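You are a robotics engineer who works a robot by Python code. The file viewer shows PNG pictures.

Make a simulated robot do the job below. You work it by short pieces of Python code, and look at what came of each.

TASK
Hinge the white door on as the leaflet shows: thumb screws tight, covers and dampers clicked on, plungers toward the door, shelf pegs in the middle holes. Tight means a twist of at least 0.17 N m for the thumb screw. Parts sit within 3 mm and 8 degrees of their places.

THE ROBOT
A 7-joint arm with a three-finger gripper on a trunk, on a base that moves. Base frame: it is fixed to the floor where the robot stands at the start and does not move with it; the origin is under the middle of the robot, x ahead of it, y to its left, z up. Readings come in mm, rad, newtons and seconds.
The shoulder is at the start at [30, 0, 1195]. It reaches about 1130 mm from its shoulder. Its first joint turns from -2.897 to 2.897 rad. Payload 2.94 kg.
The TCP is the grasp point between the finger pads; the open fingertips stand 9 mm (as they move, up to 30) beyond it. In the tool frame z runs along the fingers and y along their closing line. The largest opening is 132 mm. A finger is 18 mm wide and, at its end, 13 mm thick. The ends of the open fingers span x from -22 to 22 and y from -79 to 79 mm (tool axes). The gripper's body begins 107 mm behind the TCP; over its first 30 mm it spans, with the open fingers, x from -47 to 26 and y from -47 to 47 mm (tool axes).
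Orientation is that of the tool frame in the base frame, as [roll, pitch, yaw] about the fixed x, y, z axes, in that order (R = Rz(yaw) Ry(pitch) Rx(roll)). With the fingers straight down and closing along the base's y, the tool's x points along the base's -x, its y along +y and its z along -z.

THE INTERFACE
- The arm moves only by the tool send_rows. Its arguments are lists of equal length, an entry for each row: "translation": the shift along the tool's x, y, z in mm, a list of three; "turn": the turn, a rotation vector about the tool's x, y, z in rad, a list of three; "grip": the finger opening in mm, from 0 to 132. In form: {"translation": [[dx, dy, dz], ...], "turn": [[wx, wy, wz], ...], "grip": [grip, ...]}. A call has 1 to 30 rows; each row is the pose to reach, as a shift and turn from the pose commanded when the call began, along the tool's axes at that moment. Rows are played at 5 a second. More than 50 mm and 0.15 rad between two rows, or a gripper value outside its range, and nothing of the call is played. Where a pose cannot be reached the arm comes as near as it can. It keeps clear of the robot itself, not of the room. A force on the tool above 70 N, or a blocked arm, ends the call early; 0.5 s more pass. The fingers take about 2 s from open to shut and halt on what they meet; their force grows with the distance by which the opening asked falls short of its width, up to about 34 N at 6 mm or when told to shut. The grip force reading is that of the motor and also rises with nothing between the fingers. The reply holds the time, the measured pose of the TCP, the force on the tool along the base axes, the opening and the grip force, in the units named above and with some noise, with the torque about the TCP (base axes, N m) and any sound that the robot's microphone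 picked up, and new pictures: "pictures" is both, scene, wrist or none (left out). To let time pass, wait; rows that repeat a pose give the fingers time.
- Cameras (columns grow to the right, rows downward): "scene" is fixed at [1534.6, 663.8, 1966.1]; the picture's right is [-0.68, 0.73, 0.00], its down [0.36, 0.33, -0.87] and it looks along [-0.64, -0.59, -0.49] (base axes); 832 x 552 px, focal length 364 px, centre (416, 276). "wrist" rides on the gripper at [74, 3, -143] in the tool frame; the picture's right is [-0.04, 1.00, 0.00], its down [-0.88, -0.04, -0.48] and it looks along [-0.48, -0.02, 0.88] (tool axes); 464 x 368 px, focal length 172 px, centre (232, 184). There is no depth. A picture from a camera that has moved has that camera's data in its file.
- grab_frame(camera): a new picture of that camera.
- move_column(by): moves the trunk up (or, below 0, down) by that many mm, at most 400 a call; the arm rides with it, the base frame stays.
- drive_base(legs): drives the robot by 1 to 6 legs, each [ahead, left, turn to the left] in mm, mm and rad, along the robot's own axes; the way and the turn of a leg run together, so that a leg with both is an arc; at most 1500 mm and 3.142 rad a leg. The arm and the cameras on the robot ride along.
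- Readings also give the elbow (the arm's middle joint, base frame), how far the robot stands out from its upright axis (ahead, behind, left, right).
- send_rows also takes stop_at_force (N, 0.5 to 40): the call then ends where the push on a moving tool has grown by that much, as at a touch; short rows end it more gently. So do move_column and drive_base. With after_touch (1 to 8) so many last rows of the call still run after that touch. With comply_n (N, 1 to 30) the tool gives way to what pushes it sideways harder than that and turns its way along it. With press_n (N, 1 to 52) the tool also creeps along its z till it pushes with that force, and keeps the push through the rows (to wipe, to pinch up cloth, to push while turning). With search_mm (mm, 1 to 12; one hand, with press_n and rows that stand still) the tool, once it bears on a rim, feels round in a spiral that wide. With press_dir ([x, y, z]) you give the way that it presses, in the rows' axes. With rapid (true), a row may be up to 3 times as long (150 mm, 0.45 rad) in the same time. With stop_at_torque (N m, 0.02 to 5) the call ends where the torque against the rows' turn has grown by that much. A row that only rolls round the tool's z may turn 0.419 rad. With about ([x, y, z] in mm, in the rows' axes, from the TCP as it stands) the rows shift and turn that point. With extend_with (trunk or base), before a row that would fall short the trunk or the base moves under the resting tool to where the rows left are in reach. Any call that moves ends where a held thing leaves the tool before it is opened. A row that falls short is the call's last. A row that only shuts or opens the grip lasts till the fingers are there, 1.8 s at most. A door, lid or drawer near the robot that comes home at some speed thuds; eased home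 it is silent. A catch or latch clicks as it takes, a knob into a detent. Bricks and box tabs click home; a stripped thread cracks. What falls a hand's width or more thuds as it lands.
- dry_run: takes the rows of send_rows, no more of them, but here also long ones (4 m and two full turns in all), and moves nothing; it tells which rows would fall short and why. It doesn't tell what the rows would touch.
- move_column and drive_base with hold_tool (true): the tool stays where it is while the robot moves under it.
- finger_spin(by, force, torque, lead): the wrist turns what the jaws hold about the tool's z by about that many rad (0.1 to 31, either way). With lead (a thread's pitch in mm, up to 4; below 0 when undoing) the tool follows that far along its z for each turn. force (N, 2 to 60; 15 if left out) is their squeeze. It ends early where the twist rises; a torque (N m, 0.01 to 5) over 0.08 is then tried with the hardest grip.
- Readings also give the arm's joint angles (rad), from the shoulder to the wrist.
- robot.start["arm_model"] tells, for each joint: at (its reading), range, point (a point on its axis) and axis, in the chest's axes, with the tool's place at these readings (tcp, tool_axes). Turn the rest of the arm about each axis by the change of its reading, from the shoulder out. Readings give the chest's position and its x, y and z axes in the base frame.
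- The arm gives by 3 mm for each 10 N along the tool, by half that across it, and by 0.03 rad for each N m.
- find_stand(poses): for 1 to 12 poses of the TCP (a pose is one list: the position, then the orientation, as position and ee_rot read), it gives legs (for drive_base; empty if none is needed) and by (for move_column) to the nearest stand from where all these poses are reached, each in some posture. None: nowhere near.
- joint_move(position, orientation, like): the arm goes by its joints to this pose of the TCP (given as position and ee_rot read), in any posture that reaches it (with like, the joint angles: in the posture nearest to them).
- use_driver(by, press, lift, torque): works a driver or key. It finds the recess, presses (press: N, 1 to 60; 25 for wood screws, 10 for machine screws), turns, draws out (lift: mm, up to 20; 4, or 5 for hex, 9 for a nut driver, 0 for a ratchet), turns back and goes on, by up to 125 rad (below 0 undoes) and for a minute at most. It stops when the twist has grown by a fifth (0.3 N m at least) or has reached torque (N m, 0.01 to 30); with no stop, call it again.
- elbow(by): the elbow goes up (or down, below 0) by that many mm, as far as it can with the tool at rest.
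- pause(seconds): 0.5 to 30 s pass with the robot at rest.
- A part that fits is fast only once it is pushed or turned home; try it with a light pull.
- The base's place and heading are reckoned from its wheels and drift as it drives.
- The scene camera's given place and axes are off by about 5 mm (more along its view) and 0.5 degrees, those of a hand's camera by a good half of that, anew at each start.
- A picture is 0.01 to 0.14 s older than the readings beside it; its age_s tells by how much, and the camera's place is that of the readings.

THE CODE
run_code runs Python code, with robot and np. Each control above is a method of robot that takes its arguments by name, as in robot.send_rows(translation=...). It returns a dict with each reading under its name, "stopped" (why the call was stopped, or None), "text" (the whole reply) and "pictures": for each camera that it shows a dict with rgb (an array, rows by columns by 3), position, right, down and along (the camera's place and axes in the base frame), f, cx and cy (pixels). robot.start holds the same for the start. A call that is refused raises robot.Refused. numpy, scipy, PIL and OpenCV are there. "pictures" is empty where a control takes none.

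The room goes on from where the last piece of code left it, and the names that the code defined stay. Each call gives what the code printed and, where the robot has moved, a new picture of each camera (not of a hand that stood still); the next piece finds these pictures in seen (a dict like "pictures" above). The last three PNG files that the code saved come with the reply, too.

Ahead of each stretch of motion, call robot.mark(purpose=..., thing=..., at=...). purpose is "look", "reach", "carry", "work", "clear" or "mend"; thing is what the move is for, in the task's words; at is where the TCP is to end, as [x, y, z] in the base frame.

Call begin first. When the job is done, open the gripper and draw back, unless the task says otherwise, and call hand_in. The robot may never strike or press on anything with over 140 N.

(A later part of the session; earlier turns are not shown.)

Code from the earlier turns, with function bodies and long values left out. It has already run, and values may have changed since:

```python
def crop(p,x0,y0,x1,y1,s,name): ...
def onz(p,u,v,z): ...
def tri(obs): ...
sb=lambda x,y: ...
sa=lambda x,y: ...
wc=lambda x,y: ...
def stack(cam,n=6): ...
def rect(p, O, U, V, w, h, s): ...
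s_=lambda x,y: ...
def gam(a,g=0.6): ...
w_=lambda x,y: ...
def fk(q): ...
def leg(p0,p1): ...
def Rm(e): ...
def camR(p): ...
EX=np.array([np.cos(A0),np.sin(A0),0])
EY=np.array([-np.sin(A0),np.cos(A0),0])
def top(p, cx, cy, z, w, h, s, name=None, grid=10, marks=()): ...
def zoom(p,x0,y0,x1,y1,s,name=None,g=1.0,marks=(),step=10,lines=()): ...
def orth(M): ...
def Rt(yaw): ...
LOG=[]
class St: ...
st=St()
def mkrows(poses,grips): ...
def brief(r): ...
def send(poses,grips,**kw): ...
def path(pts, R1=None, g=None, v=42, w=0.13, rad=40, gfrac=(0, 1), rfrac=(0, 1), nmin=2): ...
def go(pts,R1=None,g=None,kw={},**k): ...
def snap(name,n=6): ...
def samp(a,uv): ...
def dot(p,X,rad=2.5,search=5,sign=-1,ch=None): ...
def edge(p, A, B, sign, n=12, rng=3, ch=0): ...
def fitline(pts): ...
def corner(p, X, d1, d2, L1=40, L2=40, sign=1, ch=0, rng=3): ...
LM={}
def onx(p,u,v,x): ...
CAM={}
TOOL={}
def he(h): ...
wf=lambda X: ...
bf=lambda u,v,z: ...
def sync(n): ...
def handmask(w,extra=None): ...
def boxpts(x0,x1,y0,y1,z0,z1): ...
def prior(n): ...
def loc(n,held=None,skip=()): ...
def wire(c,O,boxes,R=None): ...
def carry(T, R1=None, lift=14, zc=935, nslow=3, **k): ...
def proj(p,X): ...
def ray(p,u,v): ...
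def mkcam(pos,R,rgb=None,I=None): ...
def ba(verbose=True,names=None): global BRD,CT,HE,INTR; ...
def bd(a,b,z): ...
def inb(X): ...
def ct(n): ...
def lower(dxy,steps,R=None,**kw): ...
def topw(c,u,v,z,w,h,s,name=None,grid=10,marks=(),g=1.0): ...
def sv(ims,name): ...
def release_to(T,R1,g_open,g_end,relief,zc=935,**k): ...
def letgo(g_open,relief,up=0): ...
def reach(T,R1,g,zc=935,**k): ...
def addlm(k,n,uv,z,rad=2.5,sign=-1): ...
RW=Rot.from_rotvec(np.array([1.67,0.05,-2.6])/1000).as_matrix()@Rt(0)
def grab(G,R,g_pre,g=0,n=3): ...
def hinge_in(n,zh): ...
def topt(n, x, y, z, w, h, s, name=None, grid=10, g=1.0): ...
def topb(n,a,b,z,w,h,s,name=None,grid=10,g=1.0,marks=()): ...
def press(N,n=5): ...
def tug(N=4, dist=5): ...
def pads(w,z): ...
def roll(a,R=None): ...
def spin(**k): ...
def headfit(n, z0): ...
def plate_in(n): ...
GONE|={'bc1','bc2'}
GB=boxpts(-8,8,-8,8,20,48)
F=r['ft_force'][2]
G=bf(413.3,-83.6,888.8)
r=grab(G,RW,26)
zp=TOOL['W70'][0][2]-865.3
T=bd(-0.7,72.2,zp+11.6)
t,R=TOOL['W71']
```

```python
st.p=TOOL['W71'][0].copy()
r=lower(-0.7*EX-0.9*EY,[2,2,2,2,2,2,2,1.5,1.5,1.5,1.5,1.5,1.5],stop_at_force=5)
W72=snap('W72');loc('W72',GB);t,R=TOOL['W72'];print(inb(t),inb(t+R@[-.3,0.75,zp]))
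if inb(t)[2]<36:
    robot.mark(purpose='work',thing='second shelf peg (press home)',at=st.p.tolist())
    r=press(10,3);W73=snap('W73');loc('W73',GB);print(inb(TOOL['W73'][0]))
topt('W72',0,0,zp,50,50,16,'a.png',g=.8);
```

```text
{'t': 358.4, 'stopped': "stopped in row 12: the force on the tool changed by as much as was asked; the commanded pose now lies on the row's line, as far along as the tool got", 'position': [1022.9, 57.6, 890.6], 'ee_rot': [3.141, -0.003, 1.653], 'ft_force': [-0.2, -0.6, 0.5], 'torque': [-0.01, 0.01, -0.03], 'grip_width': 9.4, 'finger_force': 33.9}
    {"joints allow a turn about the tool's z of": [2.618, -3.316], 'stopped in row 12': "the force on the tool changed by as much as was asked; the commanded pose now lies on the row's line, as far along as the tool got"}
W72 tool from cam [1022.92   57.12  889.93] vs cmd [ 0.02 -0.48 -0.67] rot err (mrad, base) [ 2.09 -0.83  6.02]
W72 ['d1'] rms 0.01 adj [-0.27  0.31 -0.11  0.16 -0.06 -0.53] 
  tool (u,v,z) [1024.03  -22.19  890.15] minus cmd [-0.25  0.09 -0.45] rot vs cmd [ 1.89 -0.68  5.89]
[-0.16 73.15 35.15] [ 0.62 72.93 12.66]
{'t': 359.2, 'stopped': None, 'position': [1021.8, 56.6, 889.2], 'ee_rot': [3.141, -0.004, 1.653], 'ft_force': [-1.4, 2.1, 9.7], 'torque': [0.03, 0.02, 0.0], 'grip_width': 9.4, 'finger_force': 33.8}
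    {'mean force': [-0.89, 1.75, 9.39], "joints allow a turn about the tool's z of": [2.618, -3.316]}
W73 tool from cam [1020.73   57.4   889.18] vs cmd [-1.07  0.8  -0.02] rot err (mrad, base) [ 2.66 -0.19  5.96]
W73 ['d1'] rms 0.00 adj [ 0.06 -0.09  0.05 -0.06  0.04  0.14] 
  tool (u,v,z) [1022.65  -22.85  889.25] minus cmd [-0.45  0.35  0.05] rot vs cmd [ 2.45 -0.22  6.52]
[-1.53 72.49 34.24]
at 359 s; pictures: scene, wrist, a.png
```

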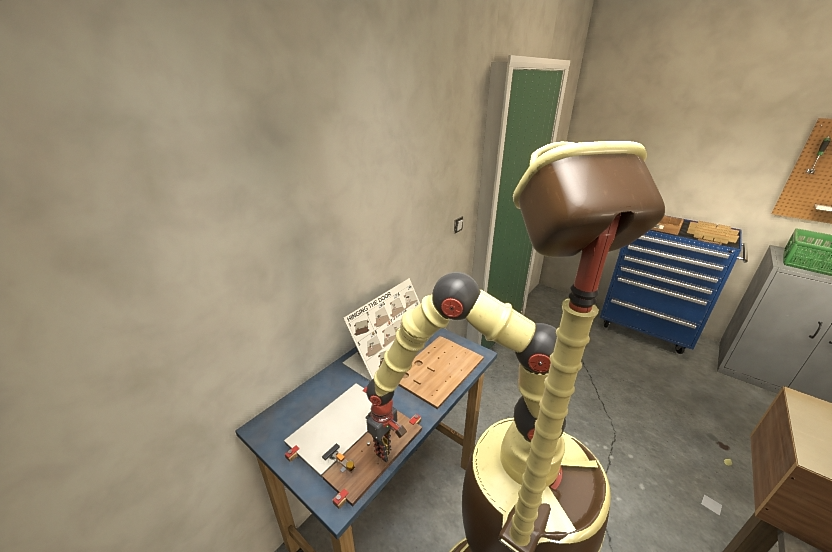

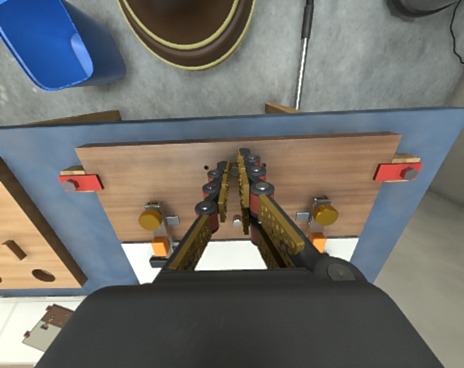

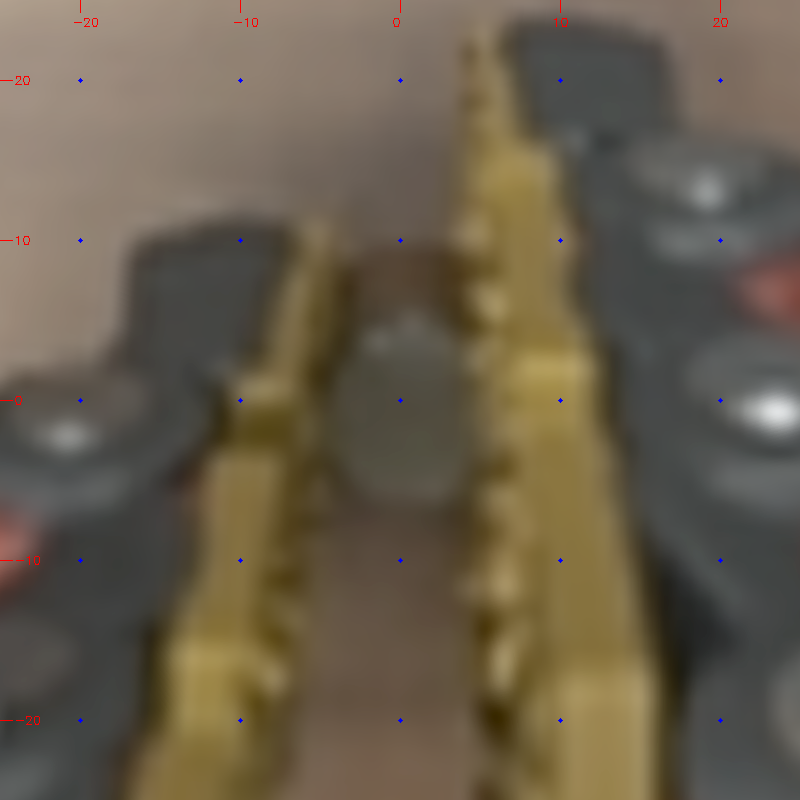

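```python
F=st.r['ft_force'][2]
st.p=TOOL['W73'][0]-[0,0,.39*F]
T=bd(0,-10,190)
robot.mark(purpose='clear',thing='second shelf peg',at=T.tolist())
letgo(23,.36*F)
go([st.p+[0,0,60],T],RW,132,rad=30,gfrac=(.2,1))
W74=snap('W74');loc('W74')
crop(W74,130,70,340,240,6,'a.png')
sv([topb('W74',0,0,12,300,200,5,grid=20,marks=[(0,0),(0,72),(100,-76),(-100,-76)])],'b.png')
sv([topb('W67',s*100,-25,26,80,130,8,marks=[(s*100,18),(s*100,-27)]) for s in(-1,1)],'c.png')
print([ (l[2]['t'],l[2]['heard']) for l in LOG if 'heard' in l[2]])
```

```text
{'t': 360.2, 'stopped': None, 'position': [1021.9, 56.8, 889.1], 'ee_rot': [-3.14, -0.007, 1.651], 'ft_force': [0.1, 0.2, 0.1], 'torque': [0.04, 0.0, 0.01], 'grip_width': 22.4, 'finger_force': 0.0}
    {"joints allow a turn about the tool's z of": [2.618, -3.316]}
{'t': 362.1, 'stopped': None, 'position': [1030.1, -24.2, 1045.2], 'ee_rot': [-3.137, -0.002, 1.653], 'ft_force': [0.7, 0.6, 0.5], 'torque': [0.0, -0.02, -0.01], 'grip_width': 132.0, 'finger_force': 0.0}
    {"joints allow a turn about the tool's z of": [2.618, -3.316]}
W74 tool from cam [1028.71  -25.43 1045.84] vs cmd [-0.38 -0.2   0.84] rot err (mrad, base) [-1.07  5.17  6.63]
W74 ['p1', 'p3', 'q1', 'q3', 't3', 'th1', 'th2', 'th4'] rms 0.12 adj [ 0.12 -0.6  -0.14 -0.51 -0.43 -0.02] 
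  tool (u,v,z) [1024.41 -105.56 1045.38] minus cmd [ 0.41 -0.22  0.38] rot vs cmd [-1.07  4.5   6.7 ]
[(62.5, 'snap'), (166.3, 'snap'), (212.4, 'snap'), (316.7, 'snap'), (319.3, 'pop'), (322.4, 'snap')]
at 362 s; pictures: scene, wrist, a.png, b.png, c.png
```

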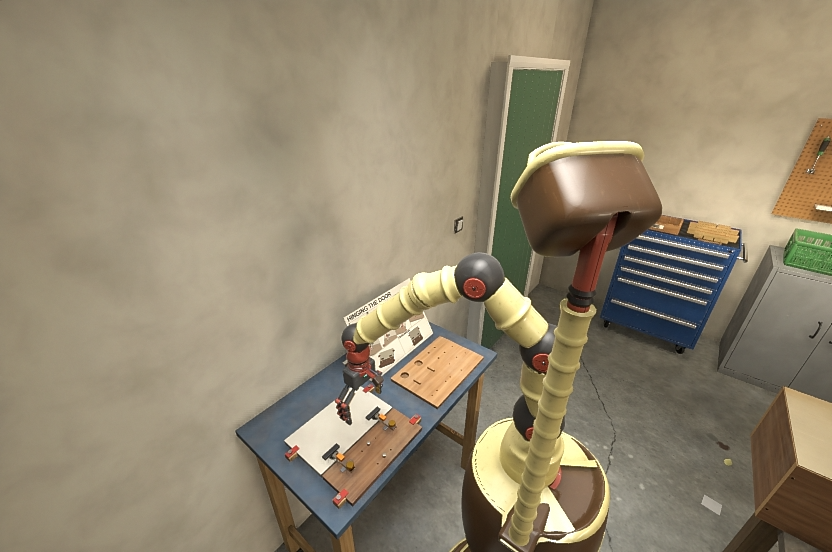

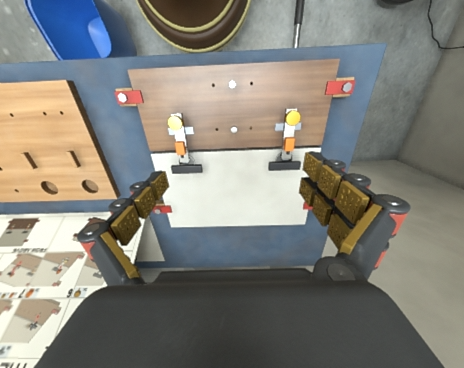

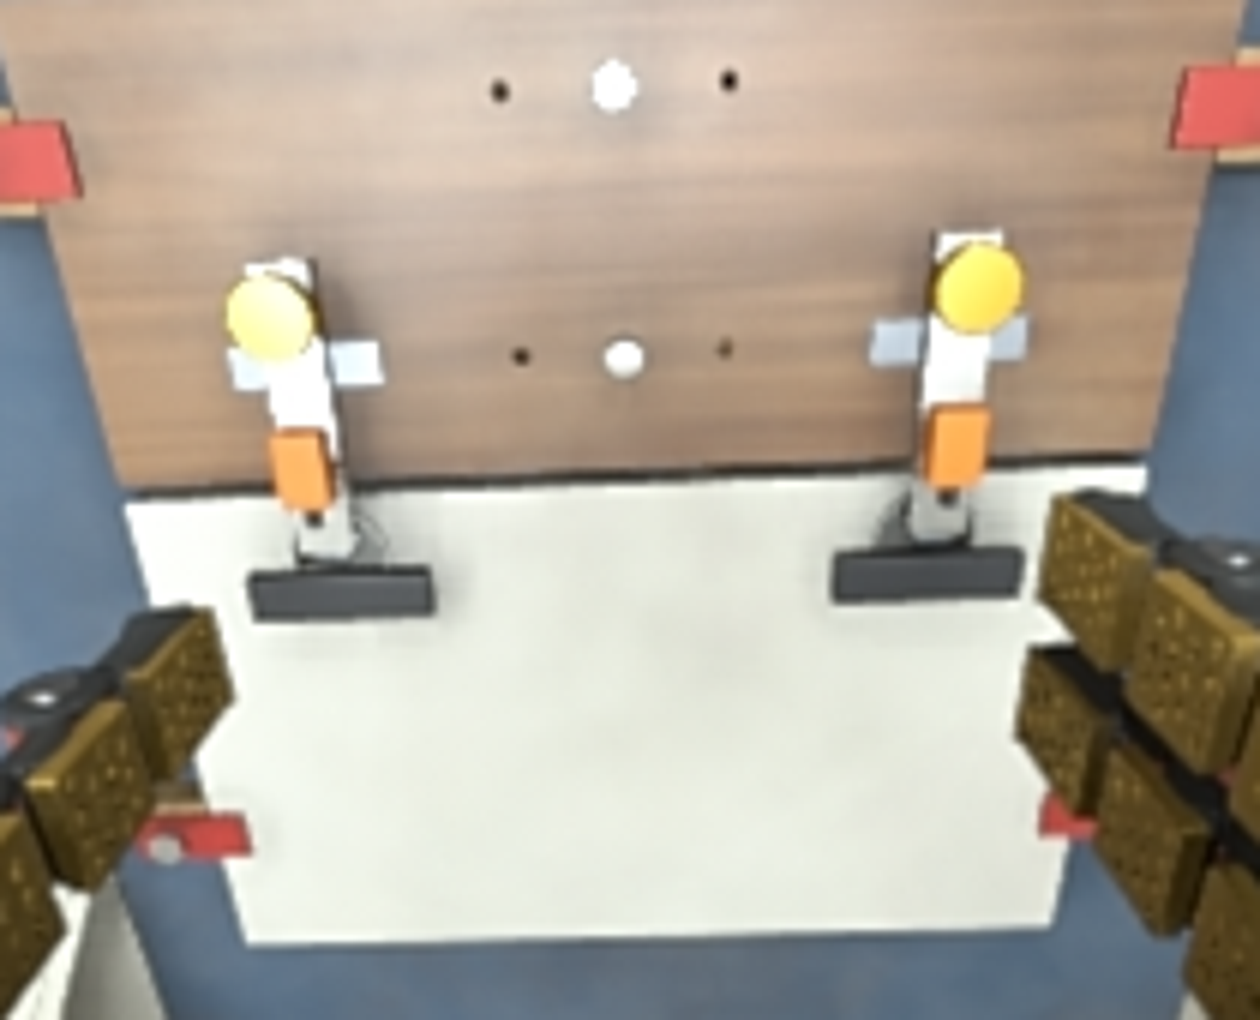

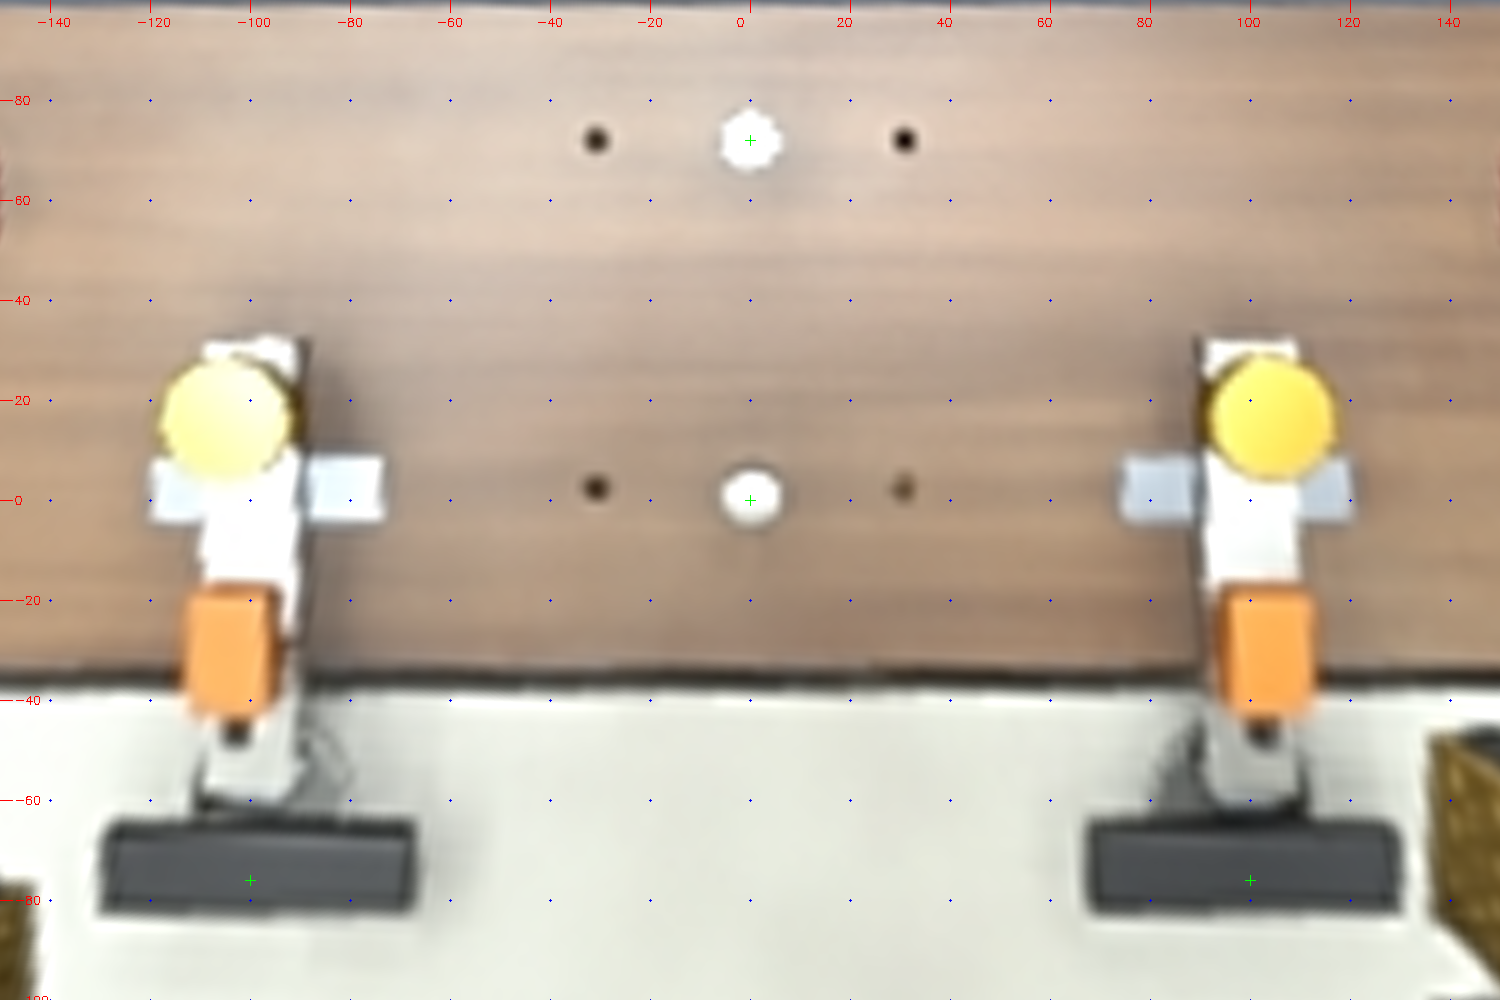

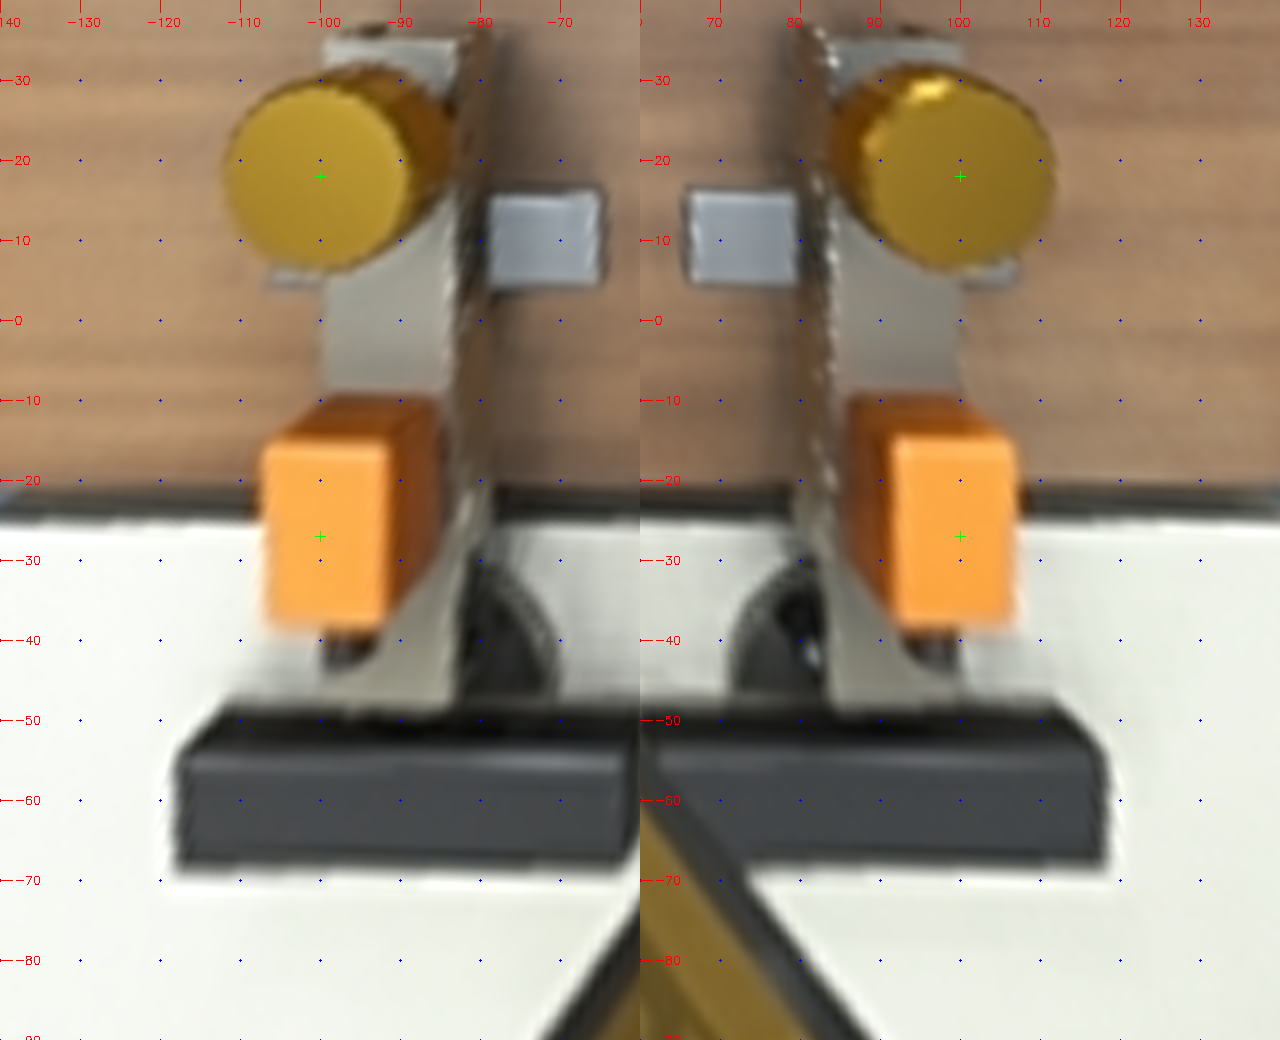

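Request:
hand_in()

```text
Handed in.
```

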